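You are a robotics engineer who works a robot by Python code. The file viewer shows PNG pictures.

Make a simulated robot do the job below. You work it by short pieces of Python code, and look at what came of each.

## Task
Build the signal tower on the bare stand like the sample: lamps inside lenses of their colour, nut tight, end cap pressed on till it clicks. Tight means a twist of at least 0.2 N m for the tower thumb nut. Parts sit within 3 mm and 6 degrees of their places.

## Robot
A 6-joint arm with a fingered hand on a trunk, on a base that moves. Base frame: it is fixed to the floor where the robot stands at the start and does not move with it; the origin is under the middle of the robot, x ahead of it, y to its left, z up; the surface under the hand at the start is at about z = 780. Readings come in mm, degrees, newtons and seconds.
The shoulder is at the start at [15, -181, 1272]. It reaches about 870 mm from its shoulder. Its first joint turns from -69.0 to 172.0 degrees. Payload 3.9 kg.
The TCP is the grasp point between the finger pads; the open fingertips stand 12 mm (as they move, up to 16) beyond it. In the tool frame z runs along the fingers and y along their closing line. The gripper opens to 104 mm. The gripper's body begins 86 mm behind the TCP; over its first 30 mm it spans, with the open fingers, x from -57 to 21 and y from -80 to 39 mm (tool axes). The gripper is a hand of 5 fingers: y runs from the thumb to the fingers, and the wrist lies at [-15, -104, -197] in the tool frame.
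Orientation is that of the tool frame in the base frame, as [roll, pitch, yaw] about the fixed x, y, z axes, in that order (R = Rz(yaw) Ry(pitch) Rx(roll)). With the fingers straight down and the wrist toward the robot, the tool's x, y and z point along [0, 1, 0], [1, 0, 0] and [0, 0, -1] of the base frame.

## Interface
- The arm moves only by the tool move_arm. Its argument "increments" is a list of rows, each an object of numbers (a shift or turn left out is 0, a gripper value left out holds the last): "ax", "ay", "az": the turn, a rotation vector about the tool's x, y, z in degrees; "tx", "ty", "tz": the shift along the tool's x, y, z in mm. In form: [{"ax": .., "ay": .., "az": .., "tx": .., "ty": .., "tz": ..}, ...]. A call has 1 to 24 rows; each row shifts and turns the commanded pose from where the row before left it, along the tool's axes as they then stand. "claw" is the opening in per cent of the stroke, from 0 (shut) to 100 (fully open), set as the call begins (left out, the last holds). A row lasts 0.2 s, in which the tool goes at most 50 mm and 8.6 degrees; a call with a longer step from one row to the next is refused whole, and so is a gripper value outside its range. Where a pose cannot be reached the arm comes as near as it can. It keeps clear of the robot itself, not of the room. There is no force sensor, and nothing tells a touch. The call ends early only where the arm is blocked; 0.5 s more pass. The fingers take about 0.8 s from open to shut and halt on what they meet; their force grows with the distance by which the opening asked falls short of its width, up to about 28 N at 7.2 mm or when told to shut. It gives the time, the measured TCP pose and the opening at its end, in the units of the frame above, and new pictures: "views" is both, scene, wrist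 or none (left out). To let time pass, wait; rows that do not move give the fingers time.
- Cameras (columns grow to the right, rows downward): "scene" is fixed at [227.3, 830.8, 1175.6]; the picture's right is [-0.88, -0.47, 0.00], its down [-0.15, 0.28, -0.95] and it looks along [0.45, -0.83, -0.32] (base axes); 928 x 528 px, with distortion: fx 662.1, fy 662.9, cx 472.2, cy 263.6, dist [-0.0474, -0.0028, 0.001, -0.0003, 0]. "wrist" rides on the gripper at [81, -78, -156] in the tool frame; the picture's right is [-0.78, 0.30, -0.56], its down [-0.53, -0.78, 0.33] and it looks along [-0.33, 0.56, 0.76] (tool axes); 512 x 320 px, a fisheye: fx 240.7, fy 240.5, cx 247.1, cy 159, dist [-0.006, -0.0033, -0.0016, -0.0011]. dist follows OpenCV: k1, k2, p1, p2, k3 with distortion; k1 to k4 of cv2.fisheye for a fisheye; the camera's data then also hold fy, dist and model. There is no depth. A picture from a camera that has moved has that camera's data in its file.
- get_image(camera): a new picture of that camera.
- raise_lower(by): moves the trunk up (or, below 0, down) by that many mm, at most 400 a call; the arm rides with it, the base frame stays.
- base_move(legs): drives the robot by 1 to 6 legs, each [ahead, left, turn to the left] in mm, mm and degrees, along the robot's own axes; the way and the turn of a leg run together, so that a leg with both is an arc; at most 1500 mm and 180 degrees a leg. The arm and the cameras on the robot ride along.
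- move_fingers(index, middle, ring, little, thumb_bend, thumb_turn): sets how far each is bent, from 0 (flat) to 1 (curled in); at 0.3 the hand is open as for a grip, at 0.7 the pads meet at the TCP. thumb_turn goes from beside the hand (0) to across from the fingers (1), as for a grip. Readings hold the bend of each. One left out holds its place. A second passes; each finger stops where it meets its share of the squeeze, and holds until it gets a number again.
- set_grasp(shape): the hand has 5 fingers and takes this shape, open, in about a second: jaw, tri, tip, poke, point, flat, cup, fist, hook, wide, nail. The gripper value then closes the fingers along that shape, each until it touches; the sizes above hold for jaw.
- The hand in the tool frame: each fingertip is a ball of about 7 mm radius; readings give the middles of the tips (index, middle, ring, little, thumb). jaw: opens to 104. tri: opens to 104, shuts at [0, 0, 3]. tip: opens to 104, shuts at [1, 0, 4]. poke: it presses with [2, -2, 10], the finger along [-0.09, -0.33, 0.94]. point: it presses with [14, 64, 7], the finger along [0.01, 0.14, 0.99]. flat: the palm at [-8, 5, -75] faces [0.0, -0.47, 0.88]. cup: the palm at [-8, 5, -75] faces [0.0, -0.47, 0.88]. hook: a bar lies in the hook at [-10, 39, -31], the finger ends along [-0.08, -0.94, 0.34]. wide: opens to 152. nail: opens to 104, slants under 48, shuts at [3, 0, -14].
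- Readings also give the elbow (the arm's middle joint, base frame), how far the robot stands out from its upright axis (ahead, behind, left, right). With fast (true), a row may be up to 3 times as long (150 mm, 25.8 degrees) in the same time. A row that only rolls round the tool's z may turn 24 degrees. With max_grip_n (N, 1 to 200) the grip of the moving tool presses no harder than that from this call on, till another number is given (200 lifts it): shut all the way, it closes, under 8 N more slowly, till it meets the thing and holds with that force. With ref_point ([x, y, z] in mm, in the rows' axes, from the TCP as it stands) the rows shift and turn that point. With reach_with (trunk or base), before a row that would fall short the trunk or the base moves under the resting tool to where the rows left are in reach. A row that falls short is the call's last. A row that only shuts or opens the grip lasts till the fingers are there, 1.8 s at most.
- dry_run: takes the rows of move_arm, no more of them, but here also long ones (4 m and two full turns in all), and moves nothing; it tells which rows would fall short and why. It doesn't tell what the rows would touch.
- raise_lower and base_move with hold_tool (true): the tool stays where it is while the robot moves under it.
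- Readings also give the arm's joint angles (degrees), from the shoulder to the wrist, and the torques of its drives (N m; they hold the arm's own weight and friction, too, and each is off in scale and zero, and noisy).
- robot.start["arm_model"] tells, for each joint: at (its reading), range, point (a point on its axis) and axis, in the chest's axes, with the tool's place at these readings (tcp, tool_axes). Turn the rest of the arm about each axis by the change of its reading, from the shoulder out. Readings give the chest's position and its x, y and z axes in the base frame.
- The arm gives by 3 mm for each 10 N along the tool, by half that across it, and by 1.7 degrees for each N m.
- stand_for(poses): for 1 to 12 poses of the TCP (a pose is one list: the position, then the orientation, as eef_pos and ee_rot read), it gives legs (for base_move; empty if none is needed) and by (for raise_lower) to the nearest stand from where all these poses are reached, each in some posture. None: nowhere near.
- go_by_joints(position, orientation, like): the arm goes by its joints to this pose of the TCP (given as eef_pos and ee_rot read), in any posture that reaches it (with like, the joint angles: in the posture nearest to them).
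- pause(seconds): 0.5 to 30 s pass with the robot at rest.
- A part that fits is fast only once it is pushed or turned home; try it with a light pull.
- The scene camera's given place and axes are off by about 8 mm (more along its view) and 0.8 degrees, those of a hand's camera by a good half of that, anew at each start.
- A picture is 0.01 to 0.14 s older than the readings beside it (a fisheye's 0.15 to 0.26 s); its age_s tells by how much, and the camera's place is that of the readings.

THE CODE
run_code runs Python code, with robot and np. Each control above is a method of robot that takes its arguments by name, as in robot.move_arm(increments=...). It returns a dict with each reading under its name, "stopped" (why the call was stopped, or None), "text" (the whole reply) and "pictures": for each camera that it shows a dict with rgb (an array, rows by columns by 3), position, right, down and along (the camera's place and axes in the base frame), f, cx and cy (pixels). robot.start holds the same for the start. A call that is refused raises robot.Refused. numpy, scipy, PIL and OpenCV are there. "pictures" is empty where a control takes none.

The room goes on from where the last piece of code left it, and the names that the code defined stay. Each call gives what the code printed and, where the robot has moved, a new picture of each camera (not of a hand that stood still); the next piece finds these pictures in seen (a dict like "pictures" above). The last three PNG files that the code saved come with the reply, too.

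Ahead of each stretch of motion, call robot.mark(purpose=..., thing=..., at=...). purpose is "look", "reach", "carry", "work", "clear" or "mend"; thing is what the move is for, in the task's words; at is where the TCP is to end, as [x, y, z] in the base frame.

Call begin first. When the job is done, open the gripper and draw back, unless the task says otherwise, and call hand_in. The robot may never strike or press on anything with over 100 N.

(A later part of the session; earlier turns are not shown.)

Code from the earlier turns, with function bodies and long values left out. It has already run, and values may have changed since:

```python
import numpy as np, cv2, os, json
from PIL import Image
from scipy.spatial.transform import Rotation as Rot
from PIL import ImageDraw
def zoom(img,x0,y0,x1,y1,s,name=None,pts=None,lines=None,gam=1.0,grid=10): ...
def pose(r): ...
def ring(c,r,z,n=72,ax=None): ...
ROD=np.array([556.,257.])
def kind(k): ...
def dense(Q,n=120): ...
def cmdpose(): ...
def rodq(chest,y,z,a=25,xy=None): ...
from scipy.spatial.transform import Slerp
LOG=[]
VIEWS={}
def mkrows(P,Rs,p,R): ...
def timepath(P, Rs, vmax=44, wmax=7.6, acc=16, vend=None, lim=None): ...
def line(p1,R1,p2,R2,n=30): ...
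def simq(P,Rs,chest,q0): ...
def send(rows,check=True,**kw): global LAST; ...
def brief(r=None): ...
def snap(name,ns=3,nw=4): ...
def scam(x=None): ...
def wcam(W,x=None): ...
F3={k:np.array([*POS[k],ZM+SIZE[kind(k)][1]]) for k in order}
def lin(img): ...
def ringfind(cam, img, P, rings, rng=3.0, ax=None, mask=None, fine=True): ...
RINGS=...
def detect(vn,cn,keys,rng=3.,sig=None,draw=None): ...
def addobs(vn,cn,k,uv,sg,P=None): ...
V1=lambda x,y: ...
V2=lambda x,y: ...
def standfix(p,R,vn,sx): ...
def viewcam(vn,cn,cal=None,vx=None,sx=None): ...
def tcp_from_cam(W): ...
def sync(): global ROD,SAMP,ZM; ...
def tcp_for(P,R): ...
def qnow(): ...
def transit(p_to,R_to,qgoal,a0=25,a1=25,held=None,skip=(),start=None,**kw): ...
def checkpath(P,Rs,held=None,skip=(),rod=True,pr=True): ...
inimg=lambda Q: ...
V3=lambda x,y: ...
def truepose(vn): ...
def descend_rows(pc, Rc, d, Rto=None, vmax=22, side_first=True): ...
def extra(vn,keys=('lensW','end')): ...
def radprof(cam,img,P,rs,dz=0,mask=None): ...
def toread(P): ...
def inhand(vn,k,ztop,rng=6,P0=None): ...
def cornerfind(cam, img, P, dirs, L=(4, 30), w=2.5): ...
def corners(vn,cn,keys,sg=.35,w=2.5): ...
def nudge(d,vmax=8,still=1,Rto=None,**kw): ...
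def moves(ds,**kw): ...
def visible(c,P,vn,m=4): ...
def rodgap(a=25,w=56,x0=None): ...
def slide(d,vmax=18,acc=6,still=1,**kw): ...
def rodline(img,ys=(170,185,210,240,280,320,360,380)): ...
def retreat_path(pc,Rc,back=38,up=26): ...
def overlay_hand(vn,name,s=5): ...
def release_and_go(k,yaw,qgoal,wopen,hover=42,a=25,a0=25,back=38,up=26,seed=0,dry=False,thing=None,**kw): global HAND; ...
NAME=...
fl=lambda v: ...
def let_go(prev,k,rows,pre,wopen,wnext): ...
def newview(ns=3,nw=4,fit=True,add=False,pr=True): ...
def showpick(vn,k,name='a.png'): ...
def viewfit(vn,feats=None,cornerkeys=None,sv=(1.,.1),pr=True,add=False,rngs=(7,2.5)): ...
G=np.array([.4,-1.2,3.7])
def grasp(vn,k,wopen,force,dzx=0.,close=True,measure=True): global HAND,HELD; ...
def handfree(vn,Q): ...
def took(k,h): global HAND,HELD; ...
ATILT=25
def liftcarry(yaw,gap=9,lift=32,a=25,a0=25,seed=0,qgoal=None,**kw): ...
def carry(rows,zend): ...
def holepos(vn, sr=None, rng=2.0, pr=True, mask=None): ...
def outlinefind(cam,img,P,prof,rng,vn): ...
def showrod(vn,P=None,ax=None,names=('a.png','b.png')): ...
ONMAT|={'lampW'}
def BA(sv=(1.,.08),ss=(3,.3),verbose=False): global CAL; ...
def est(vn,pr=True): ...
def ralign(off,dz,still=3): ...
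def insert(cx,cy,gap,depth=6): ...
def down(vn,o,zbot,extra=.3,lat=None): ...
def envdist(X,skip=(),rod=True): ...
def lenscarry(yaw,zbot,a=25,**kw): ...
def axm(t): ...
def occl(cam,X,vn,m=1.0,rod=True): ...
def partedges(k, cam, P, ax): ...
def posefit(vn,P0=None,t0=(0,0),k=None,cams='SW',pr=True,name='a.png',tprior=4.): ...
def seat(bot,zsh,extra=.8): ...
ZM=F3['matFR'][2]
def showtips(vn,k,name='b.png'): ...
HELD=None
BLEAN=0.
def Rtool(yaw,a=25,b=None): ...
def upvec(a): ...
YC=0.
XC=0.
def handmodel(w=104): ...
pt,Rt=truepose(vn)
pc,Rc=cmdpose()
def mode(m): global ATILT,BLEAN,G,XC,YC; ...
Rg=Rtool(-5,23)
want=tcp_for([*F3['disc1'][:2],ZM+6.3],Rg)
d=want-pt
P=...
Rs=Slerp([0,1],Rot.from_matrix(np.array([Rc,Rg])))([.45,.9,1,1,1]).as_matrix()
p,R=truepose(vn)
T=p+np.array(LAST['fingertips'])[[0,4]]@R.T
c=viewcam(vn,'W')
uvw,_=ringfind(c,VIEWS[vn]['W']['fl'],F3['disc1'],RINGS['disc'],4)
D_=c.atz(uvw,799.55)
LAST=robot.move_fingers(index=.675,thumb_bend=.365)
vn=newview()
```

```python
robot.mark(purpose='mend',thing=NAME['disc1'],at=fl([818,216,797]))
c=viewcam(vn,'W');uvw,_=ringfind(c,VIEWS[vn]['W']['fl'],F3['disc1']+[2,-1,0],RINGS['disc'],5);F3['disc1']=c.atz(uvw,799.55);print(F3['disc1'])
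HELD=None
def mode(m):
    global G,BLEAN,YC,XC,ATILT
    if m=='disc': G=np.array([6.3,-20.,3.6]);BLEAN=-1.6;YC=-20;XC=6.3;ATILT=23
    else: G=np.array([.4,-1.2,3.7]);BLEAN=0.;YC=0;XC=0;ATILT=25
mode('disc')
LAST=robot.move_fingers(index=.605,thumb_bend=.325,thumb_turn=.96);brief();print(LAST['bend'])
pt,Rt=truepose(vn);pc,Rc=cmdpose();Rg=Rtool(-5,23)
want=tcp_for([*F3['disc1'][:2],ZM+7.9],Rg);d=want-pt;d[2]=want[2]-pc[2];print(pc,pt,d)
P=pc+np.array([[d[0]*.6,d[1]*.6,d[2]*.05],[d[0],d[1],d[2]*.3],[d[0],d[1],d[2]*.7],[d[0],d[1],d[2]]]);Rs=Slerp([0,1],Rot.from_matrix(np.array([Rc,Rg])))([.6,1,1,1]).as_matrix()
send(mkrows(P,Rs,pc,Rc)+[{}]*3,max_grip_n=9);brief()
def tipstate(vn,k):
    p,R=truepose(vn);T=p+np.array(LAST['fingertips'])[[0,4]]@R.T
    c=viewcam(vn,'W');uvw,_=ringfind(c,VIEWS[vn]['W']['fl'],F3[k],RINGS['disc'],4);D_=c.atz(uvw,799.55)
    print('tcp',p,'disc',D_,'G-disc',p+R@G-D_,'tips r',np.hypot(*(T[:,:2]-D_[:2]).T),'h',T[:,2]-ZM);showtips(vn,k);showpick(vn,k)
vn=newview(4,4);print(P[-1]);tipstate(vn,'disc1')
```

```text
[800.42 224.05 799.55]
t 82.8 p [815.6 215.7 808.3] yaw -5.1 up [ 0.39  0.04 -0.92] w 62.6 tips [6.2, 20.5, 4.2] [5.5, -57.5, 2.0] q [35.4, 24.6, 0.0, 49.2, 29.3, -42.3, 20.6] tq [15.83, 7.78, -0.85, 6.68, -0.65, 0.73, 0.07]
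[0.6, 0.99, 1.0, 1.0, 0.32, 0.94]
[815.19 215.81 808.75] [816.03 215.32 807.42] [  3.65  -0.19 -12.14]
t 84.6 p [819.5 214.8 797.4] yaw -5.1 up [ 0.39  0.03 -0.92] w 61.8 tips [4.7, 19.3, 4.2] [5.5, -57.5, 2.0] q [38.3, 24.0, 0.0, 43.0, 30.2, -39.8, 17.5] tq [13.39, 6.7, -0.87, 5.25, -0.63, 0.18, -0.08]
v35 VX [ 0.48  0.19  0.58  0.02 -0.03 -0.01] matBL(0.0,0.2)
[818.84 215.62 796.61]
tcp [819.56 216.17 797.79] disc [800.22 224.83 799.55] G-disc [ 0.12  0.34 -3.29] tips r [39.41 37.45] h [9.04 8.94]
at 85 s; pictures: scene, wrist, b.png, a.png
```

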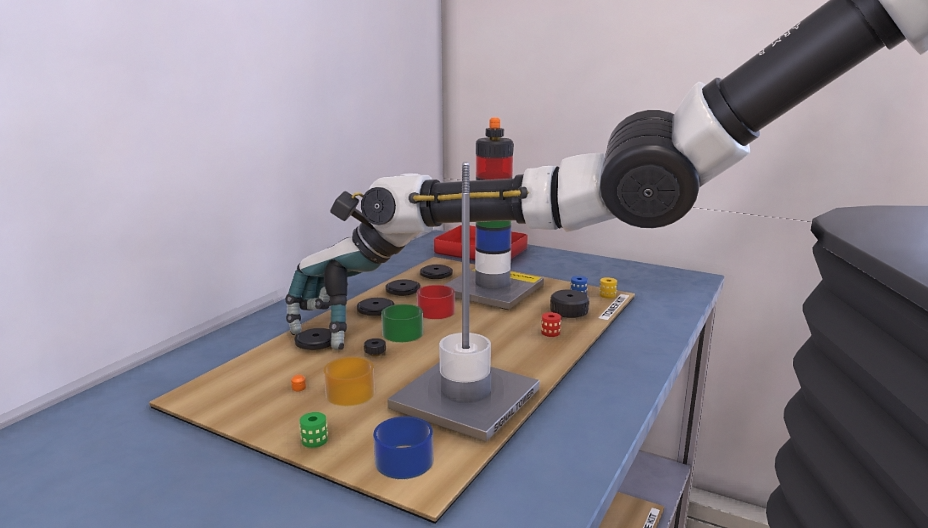

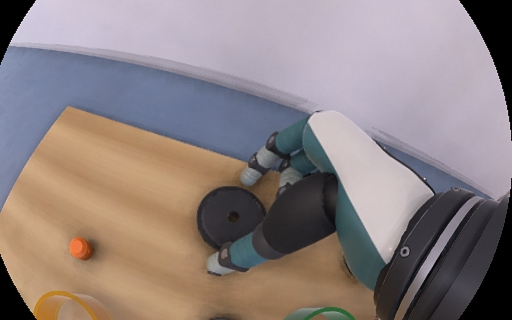

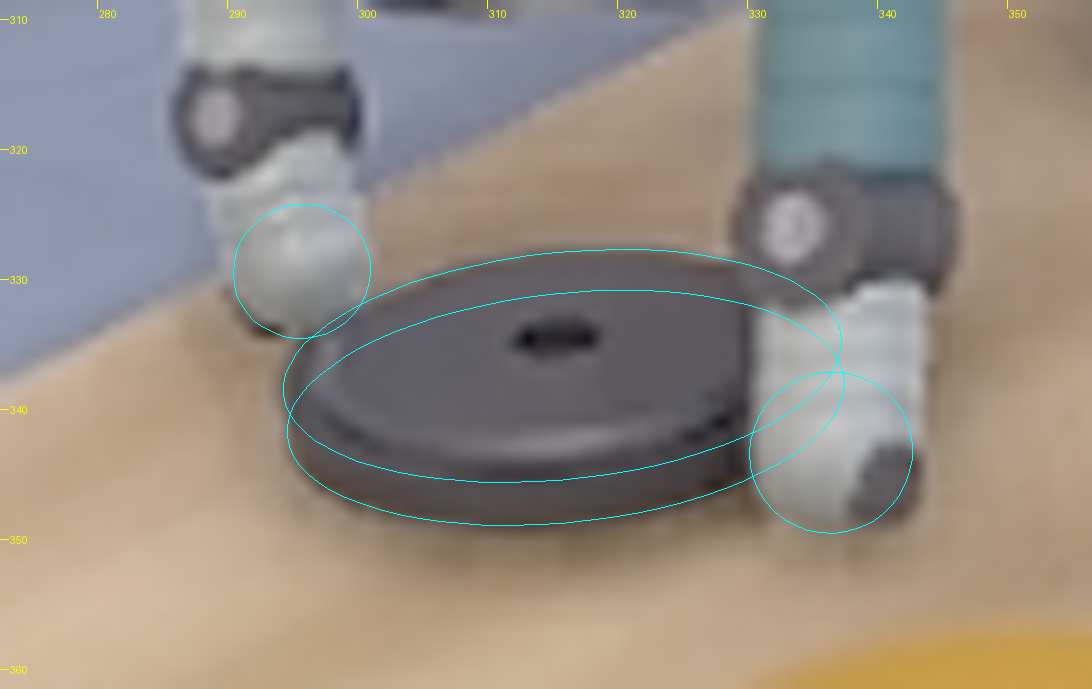

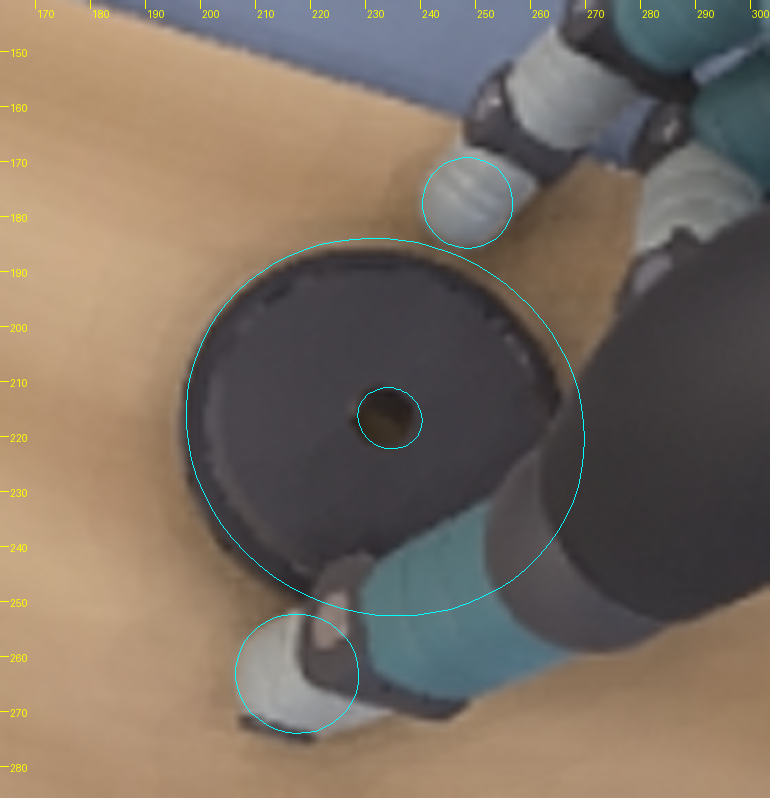

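```python
LAST=robot.move_fingers(index=.74,thumb_bend=.365,thumb_turn=.96);brief();print(LAST['bend'])
ONMAT.add('disc1');vn=took('disc1',11.8);showtips(vn,'disc1')
```

```text
t 86.0 p [819.6 214.5 797.4] yaw -5.1 up [ 0.39  0.03 -0.92] w 54.1 tips [6.0, 19.0, 3.7] [9.7, -50.5, 3.7] q [38.5, 24.0, 0.0, 42.7, 30.4, -39.9, 17.3] tq [12.83, 6.14, -0.69, 5.19, -0.79, 0.18, -0.05]
[0.61, 0.99, 1.0, 1.0, 0.36, 0.93]
v36 VX [ 0.4   0.25  0.61  0.03 -0.02 -0.01] matBL(0.0,0.2)
held {'k': 'disc1', 'top': array([  8.54, -15.43,   1.24]), 'h': 11.8, 'uv': array([233.51, 210.74]), 'vn': 'v36'} moved by [4.5  1.66 0.  ] pinch over mat 9.078162340724475
at 86 s; pictures: scene, wrist, a.png, b.png
```

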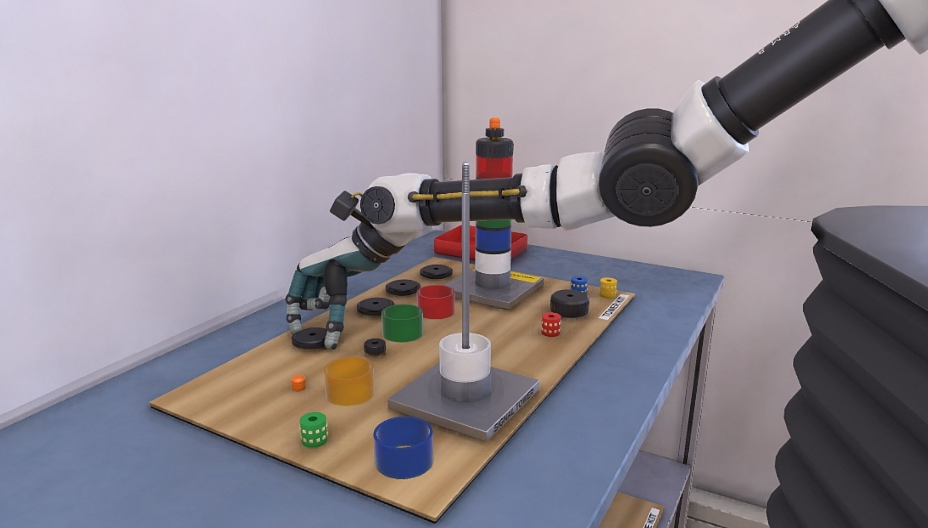

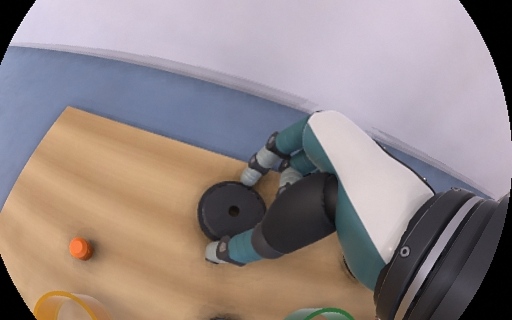

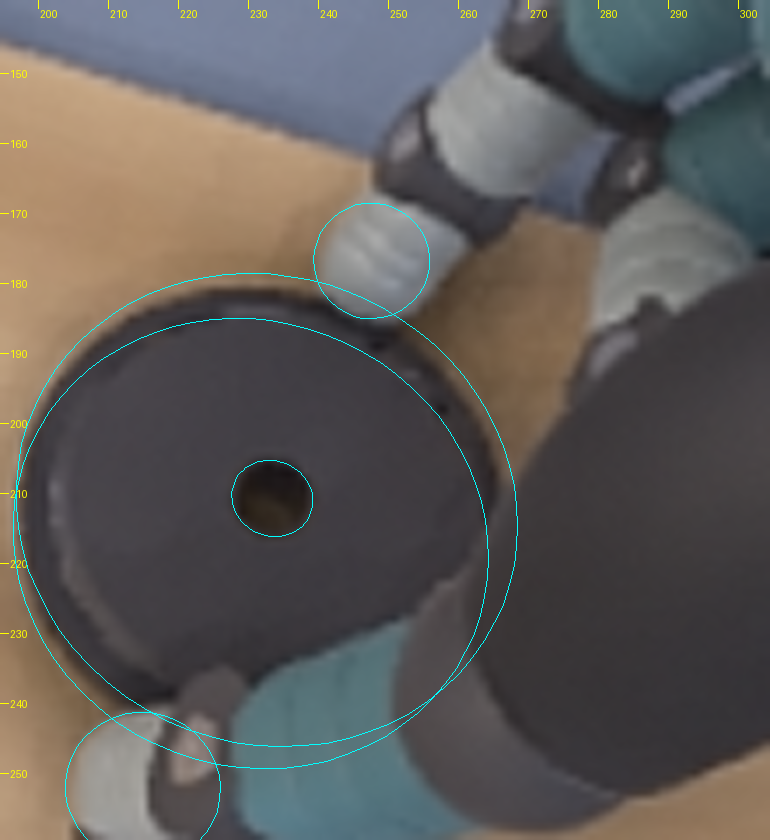

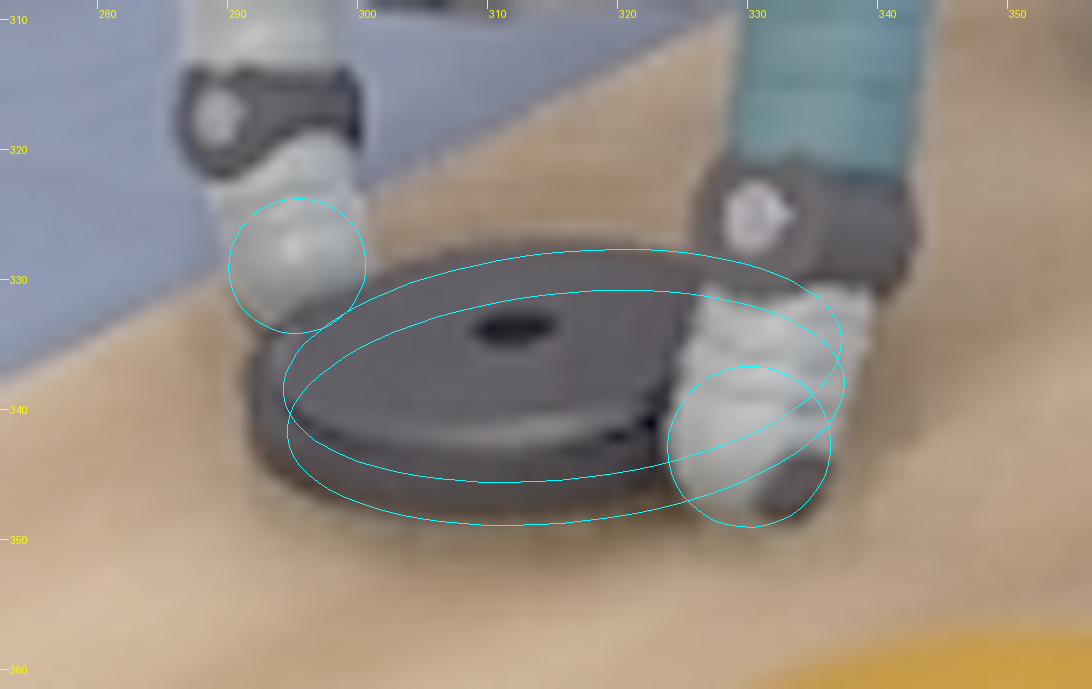

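```python
LAST=robot.move_fingers(index=.74);brief();print(LAST['bend'])
ONMAT.add('disc1');vn=took('disc1',11.8);showtips(vn,'disc1')
```

```text
t 87.3 p [818.5 216.2 795.8] yaw -5.1 up [ 0.39  0.03 -0.92] w 52.4 tips [8.4, 13.1, 4.4] [8.9, -54.5, 2.1] q [38.5, 24.1, 0.0, 42.7, 30.8, -40.0, 17.1] tq [14.23, 5.87, -0.81, 6.31, -0.57, 0.53, 0.06]
[0.65, 0.99, 1.0, 1.0, 0.37, 0.94]
v37 VX [ 0.5   0.1   0.47  0.02 -0.02 -0.01] matBL(-0.0,0.2)
held {'k': 'disc1', 'top': array([ 10.67, -19.5 ,   1.63]), 'h': 11.8, 'uv': array([229.26, 214.19]), 'vn': 'v37'} moved by [-0.59  3.41  0.  ] pinch over mat 8.722390605666874
at 87 s; pictures: scene, wrist, a.png, b.png
```

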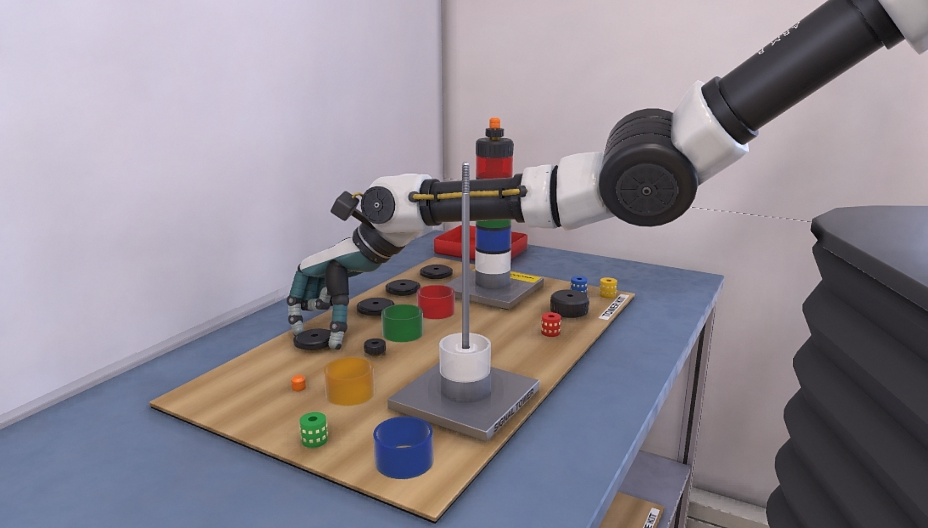

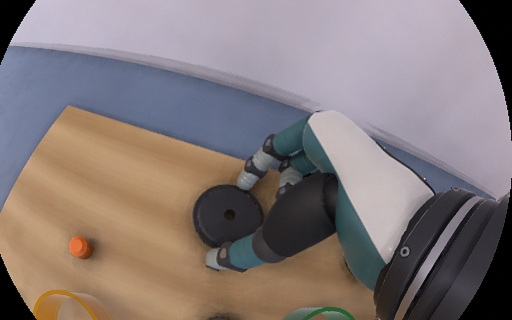

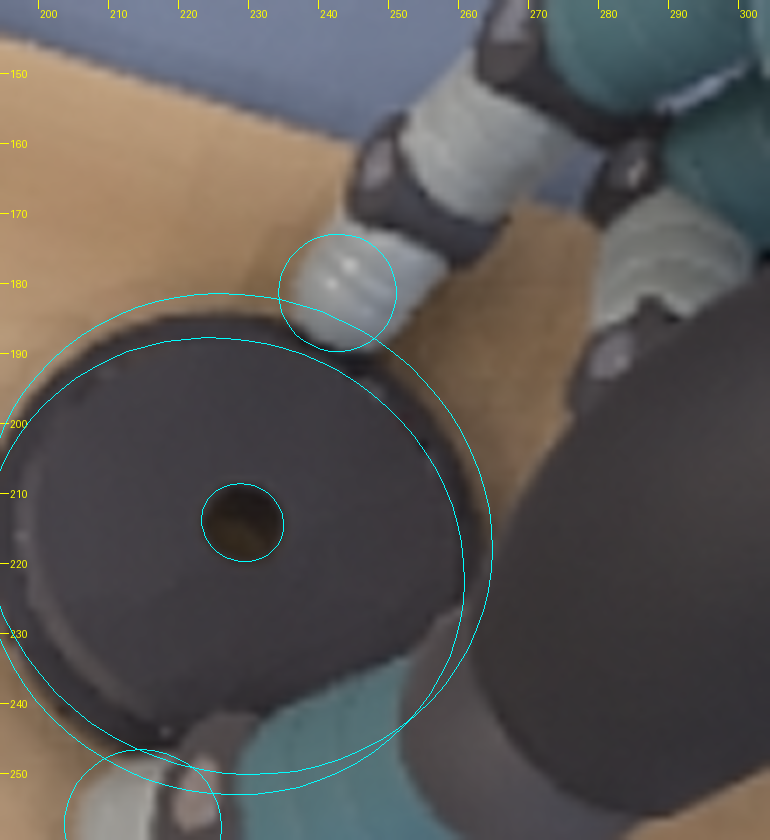

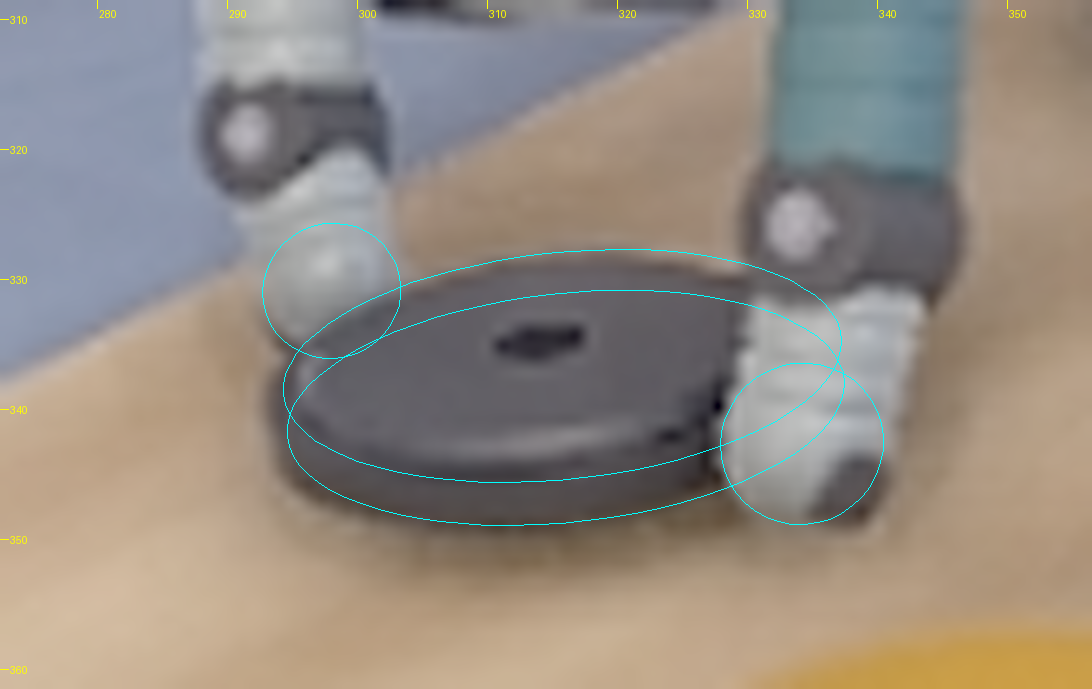

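```python
robot.mark(purpose='carry',thing=NAME['disc1'],at=fl([*ROD,866]))
cm=moves([[0,0,3],[0,0,5],[0,0,6],[0,0,0],[0,0,0],[0,0,0]]);brief()
vn=newview();x,bot=posefit(vn);print(HELD['top'])
```

```text
t 88.7 p [819.2 215.9 809.9] yaw -5.1 up [ 0.39  0.03 -0.92] w 49.5 tips [8.0, 12.7, 3.0] [5.9, -52.2, 3.0] q [37.0, 24.7, 0.0, 47.3, 29.7, -42.6, 19.7] tq [16.63, 7.68, -0.83, 6.74, -0.56, 0.74, 0.01]
v38 VX [-0.36  0.34  0.11  0.02  0.01  0.02] matBL(0.1,-0.0)
v38 top-rod [250.68 -31.37] z 808.3 bottom-rod [249.57 -31.41] z 796.6 tilt [-0.19  5.4 ] tool [  7.32 -15.83   5.79] score 14.09
[ 10.67 -19.5    1.63]
at 89 s; pictures: scene, wrist, a.png
```

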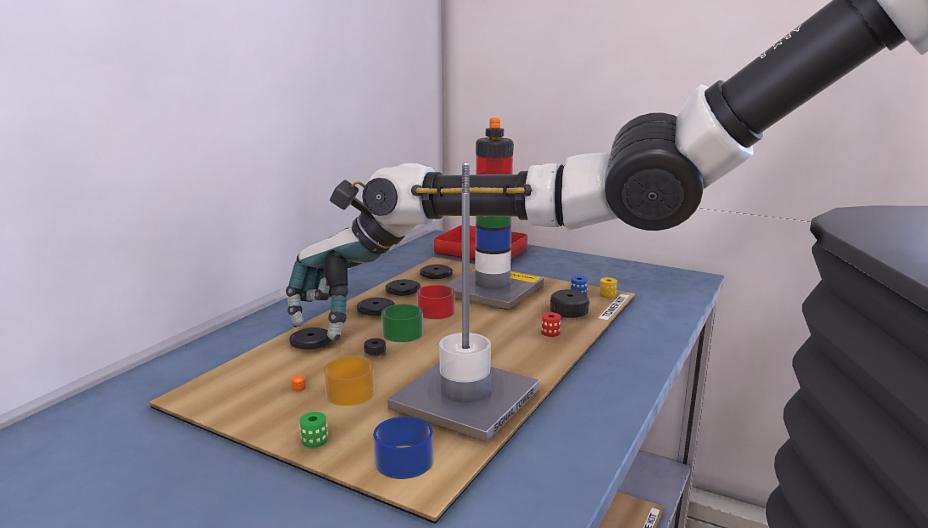

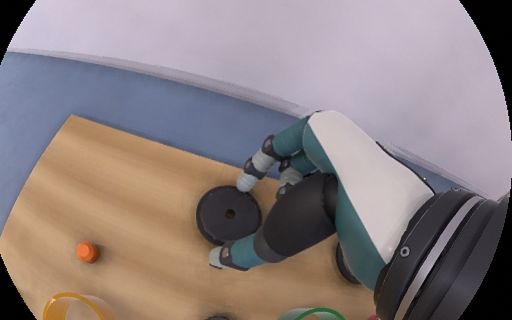

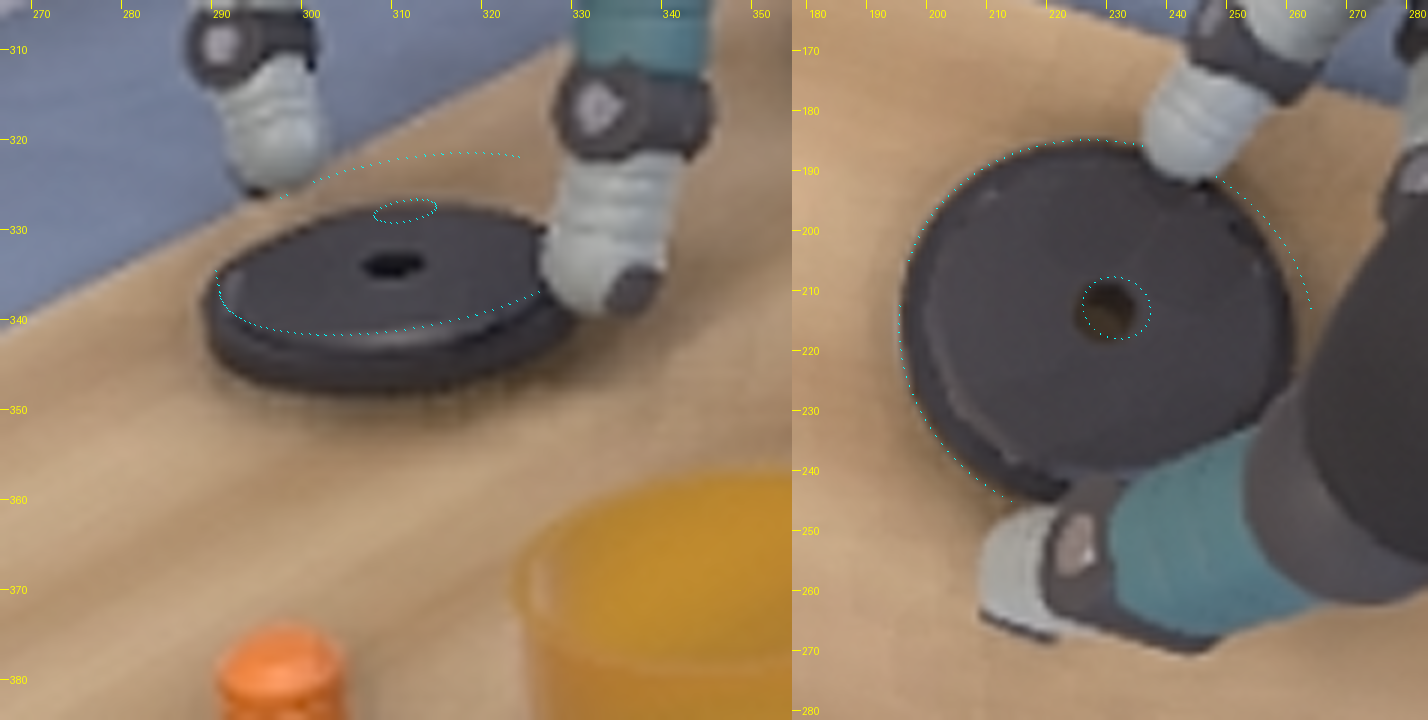

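```python
import inspect, time
ONMAT.add('disc1');HELD=None
vn=newview(6,6)
c=viewcam(vn,'W');s=viewcam(vn,'S')
uv,sc=ringfind(c,VIEWS[vn]['W']['fl'],np.array([805,228,F3['disc1'][2]]),RINGS['disc'],8)
P=c.atz(uv,F3['disc1'][2]);print(P,F3['disc1'],sc)
zoom(VIEWS[vn]['W']['fl'],170,110,330,270,6,'a.png',lines=[c.proj(ring(P,4.5,0))],gam=.8)
u=s.proj(P);zoom(VIEWS[vn]['S']['fl'],u[0]-70,u[1]-70,u[0]+70,u[1]+30,7,'b.png',gam=.8)
Image.fromarray(np.clip(VIEWS[vn]['S']['fl'],0,255).astype(np.uint8)).save('c.png')
```

```text
v39 VX [-7.08 -2.31 -0.36 -0.03  0.04 -0.01] disc1(-0.0,-0.1)
[800.48 224.13 799.55] [800.42 224.05 799.55] 9.676807812572106
at 89 s; pictures: a.png, b.png, c.png
```

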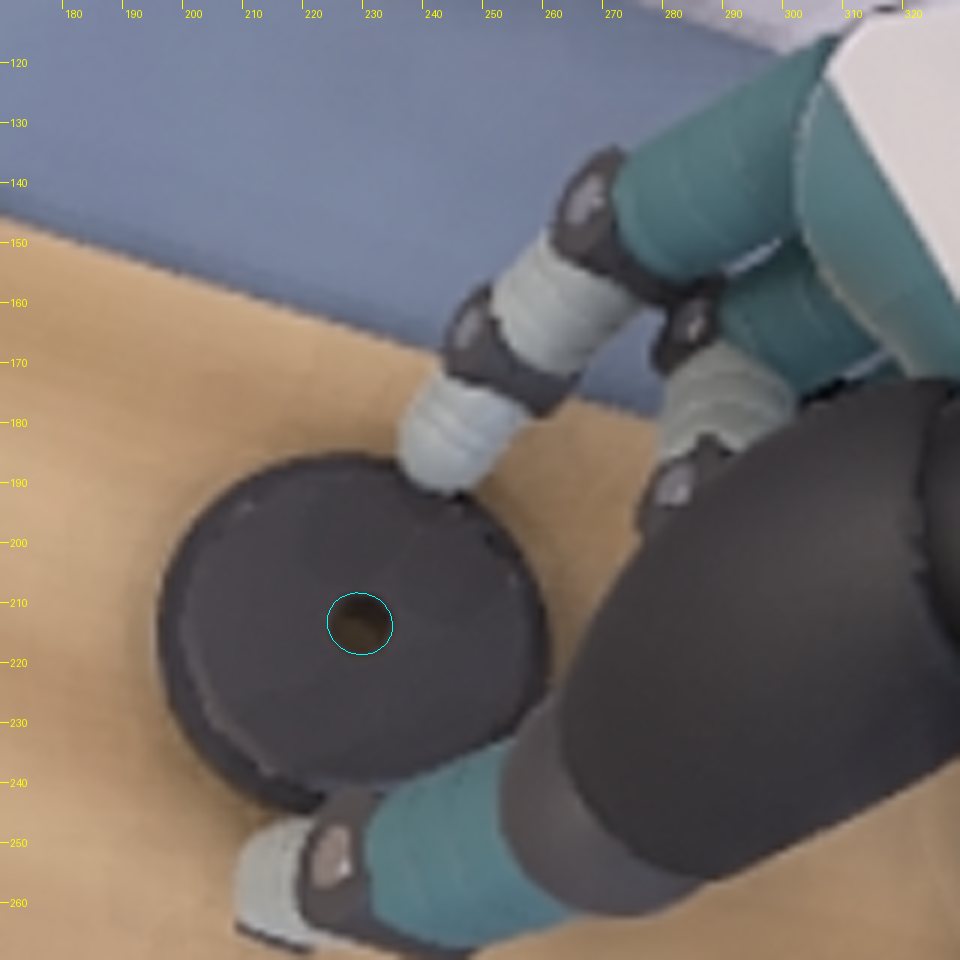

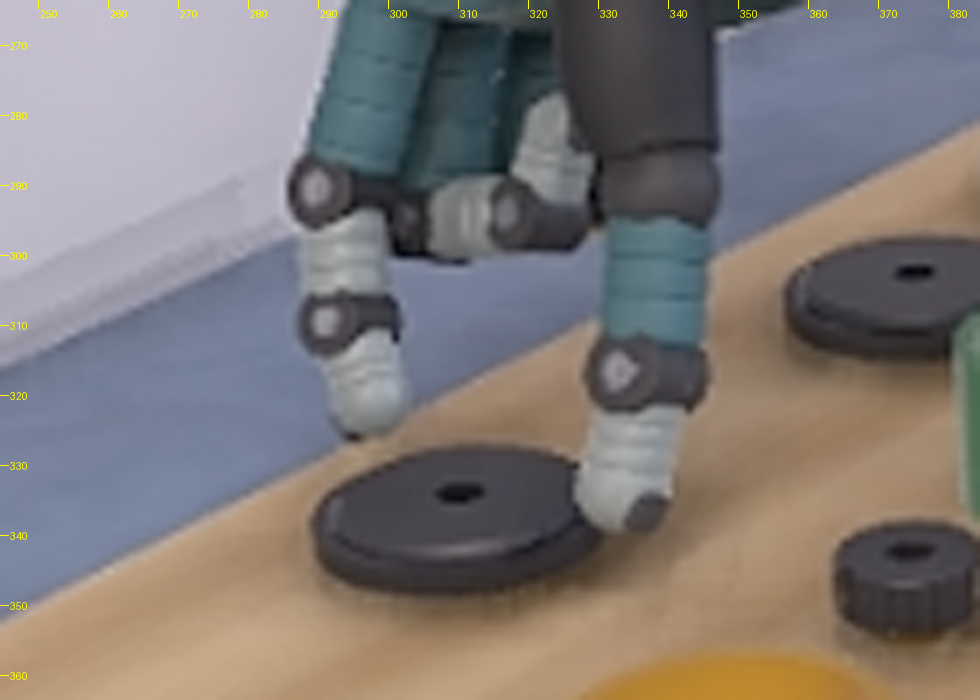

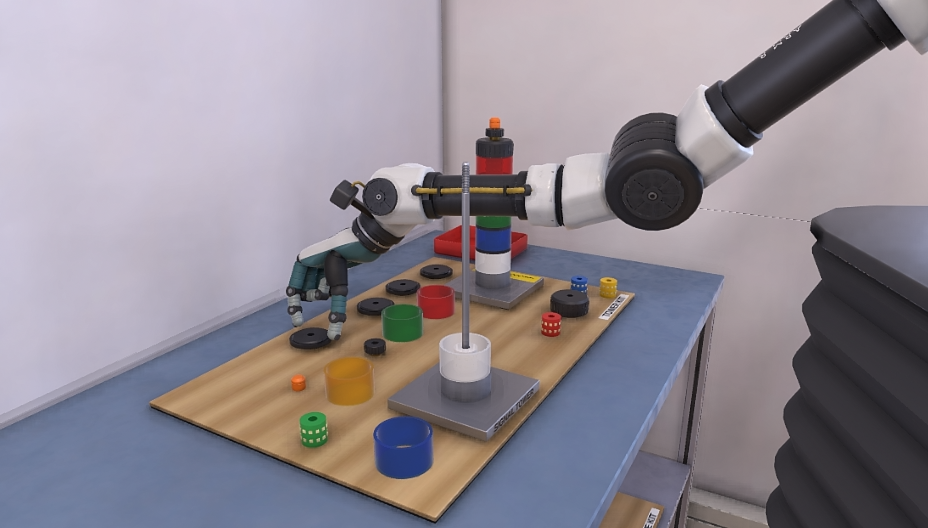

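```python
for i,r in enumerate(LOG):
    if 'fingertips' not in r: continue
    T=np.array(r['fingertips']);p,R=pose(r);W=p+T@R.T
    print(i,r['time_s'],r.get('shape'),'w',r['grip_width'],'d %.1f'%np.linalg.norm(T[0]-T[4]),'I',T[0],'T',T[4],'h',(W[[0,4],2]-ZM).round(1),r.get('bend'), r['joint torques'][0], r['joint torques'][3])
print({k:v['r']['time_s'] for k,v in VIEWS.items()})
```

```text
0 3.2 tip w 77.1 d 94.3 I [ 0.4 45.9  4.1] T [  0.  -48.4   3.1] h [323.8 324.5] [0.4, 0.93, 0.95, 0.96, 0.4, 0.98] 15.11 4.27
1 10.0 tip w 75.3 d 92.8 I [ 0.6 46.   3.5] T [  0.5 -46.8   2.6] h [65.3 65.9] [0.4, 0.93, 0.95, 0.96, 0.41, 0.99] 17.62 7.23
2 11.2 tip w 75.3 d 92.8 I [ 0.6 46.   3.5] T [  0.5 -46.8   2.6] h [17.8 18.4] [0.4, 0.93, 0.95, 0.96, 0.41, 0.99] 18.07 7.14
3 13.0 tip w 49.0 d 63.2 I [ 0.1 29.5  3.8] T [ -0.2 -33.7   3.3] h [17.2 17.3] [0.52, 0.97, 0.99, 1.0, 0.51, 1.0] 17.84 7.1
4 17.9 tip w 48.1 d 63.2 I [ 0.1 29.5  3.8] T [ -0.2 -33.7   3.3] h [298.5 298.8] [0.52, 1.0, 1.0, 1.0, 0.52, 1.0] 10.75 2.43
5 18.8 tip w 48.1 d 63.2 I [ 0.1 29.5  3.8] T [ -0.2 -33.7   3.3] h [287.6 287.9] [0.52, 1.0, 1.0, 1.0, 0.52, 1.0] 9.76 3.28
6 20.0 tip w 48.1 d 63.2 I [ 0.1 29.5  3.8] T [ -0.2 -33.7   3.3] h [279.3 279.6] [0.52, 1.0, 1.0, 1.0, 0.52, 1.0] 9.96 3.42
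7 21.9 tip w 48.2 d 64.6 I [ 0.1 29.5  3.8] T [ -0.6 -35.1   3.2] h [189.1 189.3] [0.52, 1.0, 1.0, 1.0, 0.52, 1.0] 10.86 3.95
8 24.7 tip w 48.2 d 63.7 I [ 0.1 29.5  3.8] T [ -1.2 -34.2   2.9] h [30.7 30.9] [0.52, 1.0, 1.0, 1.0, 0.52, 1.0] 8.92 5.67
9 26.1 tip w 72.8 d 87.6 I [-0.1 43.3  4.1] T [ -0.1 -44.3   2.4] h [30.1 31.5] [0.42, 0.93, 0.97, 0.98, 0.42, 1.0] 10.26 5.77
10 28.3 tip w 72.8 d 87.6 I [-0.1 43.3  4.1] T [ -0.1 -44.3   2.4] h [57.5 58.9] [0.42, 0.93, 0.95, 0.96, 0.42, 1.0] 5.07 1.01
11 30.7 tip w 43.7 d 58.1 I [ 0.3 27.7  5. ] T [  0.1 -30.4   3. ] h [16.9 18.4] [0.53, 0.93, 0.95, 0.96, 0.53, 1.0] 6.16 1.93
12 32.3 tip w 25.2 d 35.9 I [ 0.7 16.8  4.4] T [  0.5 -19.    2.4] h [17.5 19.1] [0.62, 0.94, 0.97, 0.97, 0.6, 1.0] 5.62 2.48
13 36.0 tip w 23.5 d 35.6 I [-0.4 16.9  3.4] T [  0.2 -18.7   3.5] h [296.6 296.7] [0.62, 1.0, 1.0, 1.0, 0.61, 1.0] 10.1 3.12
14 37.1 tip w 23.5 d 35.6 I [-0.4 16.9  3.4] T [  0.2 -18.7   3.5] h [287.8 287.9] [0.62, 1.0, 1.0, 1.0, 0.61, 1.0] 10.74 2.9
15 38.6 tip w 23.5 d 35.6 I [-0.4 16.9  3.4] T [  0.2 -18.7   3.5] h [278.  278.1] [0.62, 1.0, 1.0, 1.0, 0.61, 1.0] 10.32 2.9
16 42.0 tip w 24.3 d 36.5 I [ 1.3 17.   4.5] T [ -0.6 -19.4   2.3] h [59.2 60.3] [0.62, 1.0, 1.0, 1.0, 0.6, 1.0] 8.96 5.64
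17 43.8 tip w 72.5 d 90.0 I [ 0.2 45.   3.8] T [ -0.5 -45.    3.6] h [59.8 59.4] [0.41, 0.93, 0.95, 0.97, 0.43, 1.0] 9.45 5.57
18 47.9 tip w 72.5 d 90.0 I [ 0.2 45.   3.8] T [ -0.5 -45.    3.6] h [61.9 62.2] [0.41, 0.93, 0.95, 0.96, 0.43, 1.0] 16.47 7.4
19 49.1 tip w 72.5 d 90.0 I [ 0.2 45.   3.8] T [ -0.5 -45.    3.6] h [22.8 23.1] [0.41, 0.93, 0.95, 0.96, 0.43, 1.0] 16.05 7.81
20 51.2 tip w 49.3 d 65.9 I [-0.7 32.3  4.4] T [  0.4 -33.6   3.5] h [21.5 23.1] [0.5, 1.0, 1.0, 1.0, 0.5, 1.0] 16.83 7.5
21 55.6 tip w 48.9 d 65.9 I [-0.7 32.3  4.4] T [  0.4 -33.6   3.5] h [296.8 297.9] [0.51, 1.0, 1.0, 1.0, 0.5, 1.0] 10.51 3.17
22 58.4 tip w 48.9 d 65.9 I [-0.7 32.3  4.4] T [  0.4 -33.6   3.5] h [69.4 70.5] [0.51, 1.0, 1.0, 1.0, 0.5, 1.0] 9.44 5.63
23 59.9 tip w 48.6 d 65.9 I [-0.7 32.3  4.4] T [  0.4 -33.6   3.5] h [63.2 64.5] [0.51, 1.0, 1.0, 1.0, 0.5, 1.0] 10.09 5.47
24 60.9 tip w 48.6 d 65.9 I [-0.7 32.3  4.4] T [  0.4 -33.6   3.5] h [64.1 65.2] [0.51, 1.0, 1.0, 1.0, 0.5, 1.0] 9.79 5.27
25 62.3 tip w 71.9 d 87.3 I [-0.6 43.1  4.1] T [  0.  -44.2   3.4] h [63.9 64.8] [0.42, 0.93, 0.96, 0.97, 0.43, 1.0] 9.83 5.48
26 66.5 tip w 71.9 d 87.3 I [-0.6 43.1  4.1] T [  0.  -44.2   3.4] h [38.3 38.9] [0.42, 0.93, 0.95, 0.96, 0.43, 1.0] 15.13 6.75
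27 67.6 tip w 66.5 d 80.6 I [-0.4 40.1  4.5] T [ -0.2 -40.5   2.6] h [10.  11.7] [0.44, 0.93, 0.95, 0.96, 0.45, 1.0] 15.15 6.88
28 68.0 tip w 66.5 d 80.6 I [-0.4 40.1  4.5] T [ -0.2 -40.5   2.6] h [ 9.9 11.6] [0.44, 0.93, 0.95, 0.96, 0.45, 1.0] 15.6 7.17
29 69.5 tip w 68.5 d 80.6 I [-0.4 40.1  4.5] T [ -0.2 -40.5   2.6] h [ 9.6 11.7] [0.44, 0.93, 0.95, 0.96, 0.43, 1.0] 11.9 5.23
30 70.3 tip w 49.7 d 65.8 I [ 1.  31.4  4.8] T [  0.9 -34.4   3.3] h [ 8.8 10.1] [0.51, 0.97, 0.99, 1.0, 0.5, 1.0] 12.73 5.92
31 70.9 tip w 49.0 d 64.9 I [ 0.7 30.5  4.1] T [  0.9 -34.4   3.3] h [ 9.2 10. ] [0.52, 1.0, 1.0, 1.0, 0.51, 1.0] 13.39 5.35
32 72.6 tip w 37.7 d 52.9 I [-0.4 25.5  3.9] T [  0.1 -27.4   2.9] h [20.  21.2] [0.55, 0.99, 1.0, 1.0, 0.55, 1.0] 15.5 7.36
33 79.1 fingers w 63.2 d 78.9 I [ 6.4 19.5  4.2] T [  7.3 -59.3   1.4] h [9.5 9.5] [0.61, 0.99, 1.0, 1.0, 0.33, 0.94] 13.86 5.8
34 81.8 fingers w 55.0 d 70.0 I [ 6.1 17.1  4. ] T [  6.1 -52.9   3. ] h [20.5 18.9] [0.62, 0.99, 1.0, 1.0, 0.36, 0.95] 15.23 7.03
35 84.6 fingers w 61.8 d 76.8 I [ 4.7 19.3  4.2] T [  5.5 -57.5   2. ] h [8.6 8.6] [0.61, 0.99, 1.0, 1.0, 0.33, 0.94] 13.39 5.25
36 88.7 fingers w 49.5 d 64.9 I [ 8.  12.7  3. ] T [  5.9 -52.2   3. ] h [23.4 20.6] [0.67, 0.99, 1.0, 1.0, 0.36, 0.95] 16.63 6.74
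{'v0': 0.0, 'v1': 3.2, 'v2': 7.0, 'v3': 10.0, 'v4': 11.2, 'v5': 13.0, 'v6': 17.9, 'v7': 18.8, 'v8': 20.0, 'v9': 21.9, 'v10': 24.7, 'v11': 28.3, 'v12': 28.3, 'v13': 28.8, 'v14': 32.3, 'v15': 36.0, 'v16': 37.1, 'v17': 38.6, 'v18': 42.0, 'v19': 47.9, 'v20': 51.2, 'v21': 58.4, 'v22': 59.9, 'v23': 60.9, 'v24': 66.5, 'v25': 68.0, 'v26': 69.5, 'v27': 70.9, 'v28': 72.6, 'v29': 73.9, 'v30': 74.4, 'v31': 76.2, 'v32': 79.1, 'v33': 80.4, 'v34': 81.8, 'v35': 84.6, 'v36': 86.0, 'v37': 87.3, 'v38': 88.7, 'v39': 88.7}
at 89 s; pictures: none, as the robot has not moved
```

```python
def sheet(vs,cam,box,s,name,cols=3,gam=.6):
    ims=[]
    for v in vs:
        if VIEWS[v][cam] is None: continue
        im=zoom(VIEWS[v][cam]['fl'],*box,s,gam=gam,grid=0);ImageDraw.Draw(im).text((5,5),v+' t=%.1f'%VIEWS[v]['r']['time_s'],fill=(255,255,0));ims.append(im)
    w,h=ims[0].size;rows=(len(ims)+cols-1)//cols;S=Image.new('RGB',(w*cols,h*rows))
    for i,im in enumerate(ims):S.paste(im,((i%cols)*w,(i//cols)*h))
    S.save(name)
sheet(['v26','v27','v28','v29','v30','v31'],'S',(280,305,355,360),8,'a.png')
sheet(['v32','v33','v34','v35','v36','v37'],'S',(280,305,355,360),8,'b.png')
sheet(['v26','v27','v28','v35','v36','v37'],'W',(185,150,305,280),5,'c.png',gam=.8)
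for v in ['v26','v27','v28','v29','v30','v31','v32','v33','v34','v35','v36','v37','v38']:
    r=VIEWS[v]['r'];T=np.array(r['fingertips']);p,R=pose(r);W=p+T@R.T
    print(v,r['time_s'],'d %.1f'%np.linalg.norm(T[0]-T[4]),'I',T[0],'T',T[4],'h',(W[[0,4],2]-ZM).round(1),r.get('bend'))
```

```text
v26 69.5 d 80.6 I [-0.4 40.1  4.5] T [ -0.2 -40.5   2.6] h [ 9.6 11.7] [0.44, 0.93, 0.95, 0.96, 0.43, 1.0]
v27 70.9 d 64.9 I [ 0.7 30.5  4.1] T [  0.9 -34.4   3.3] h [ 9.2 10. ] [0.52, 1.0, 1.0, 1.0, 0.51, 1.0]
v28 72.6 d 52.9 I [-0.4 25.5  3.9] T [  0.1 -27.4   2.9] h [20.  21.2] [0.55, 0.99, 1.0, 1.0, 0.55, 1.0]
v29 73.9 d 79.9 I [ 4.9 27.8  3.3] T [ -4.1 -51.6   3.3] h [22.8 19.1] [0.54, 0.99, 1.0, 1.0, 0.33, 1.0]
v30 74.4 d 84.2 I [ 5.8 28.5  4.4] T [ -5.2 -55.    2.7] h [22.1 19.1] [0.54, 0.99, 1.0, 1.0, 0.36, 1.0]
v31 76.2 d 74.5 I [ 5.8 33.3  4.2] T [  8.6 -41.1   2.5] h [22.3 25.2] [0.49, 0.99, 1.0, 1.0, 0.45, 0.96]
v32 79.1 d 78.9 I [ 6.4 19.5  4.2] T [  7.3 -59.3   1.4] h [9.5 9.5] [0.61, 0.99, 1.0, 1.0, 0.33, 0.94]
v33 80.4 d 67.9 I [ 6.4 17.7  4.2] T [ 11.7 -50.    3.7] h [9.8 9.9] [0.62, 0.99, 1.0, 1.0, 0.36, 0.93]
v34 81.8 d 70.0 I [ 6.1 17.1  4. ] T [  6.1 -52.9   3. ] h [20.5 18.9] [0.62, 0.99, 1.0, 1.0, 0.36, 0.95]
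v35 84.6 d 76.8 I [ 4.7 19.3  4.2] T [  5.5 -57.5   2. ] h [8.6 8.6] [0.61, 0.99, 1.0, 1.0, 0.33, 0.94]
v36 86.0 d 69.6 I [ 6.  19.   3.7] T [  9.7 -50.5   3.7] h [9.6 9. ] [0.61, 0.99, 1.0, 1.0, 0.36, 0.93]
v37 87.3 d 67.6 I [ 8.4 13.1  4.4] T [  8.9 -54.5   2.1] h [8.1 8.6] [0.65, 0.99, 1.0, 1.0, 0.37, 0.94]
v38 88.7 d 64.9 I [ 8.  12.7  3. ] T [  5.9 -52.2   3. ] h [23.4 20.6] [0.67, 0.99, 1.0, 1.0, 0.36, 0.95]
at 89 s; pictures: a.png, b.png, c.png
```

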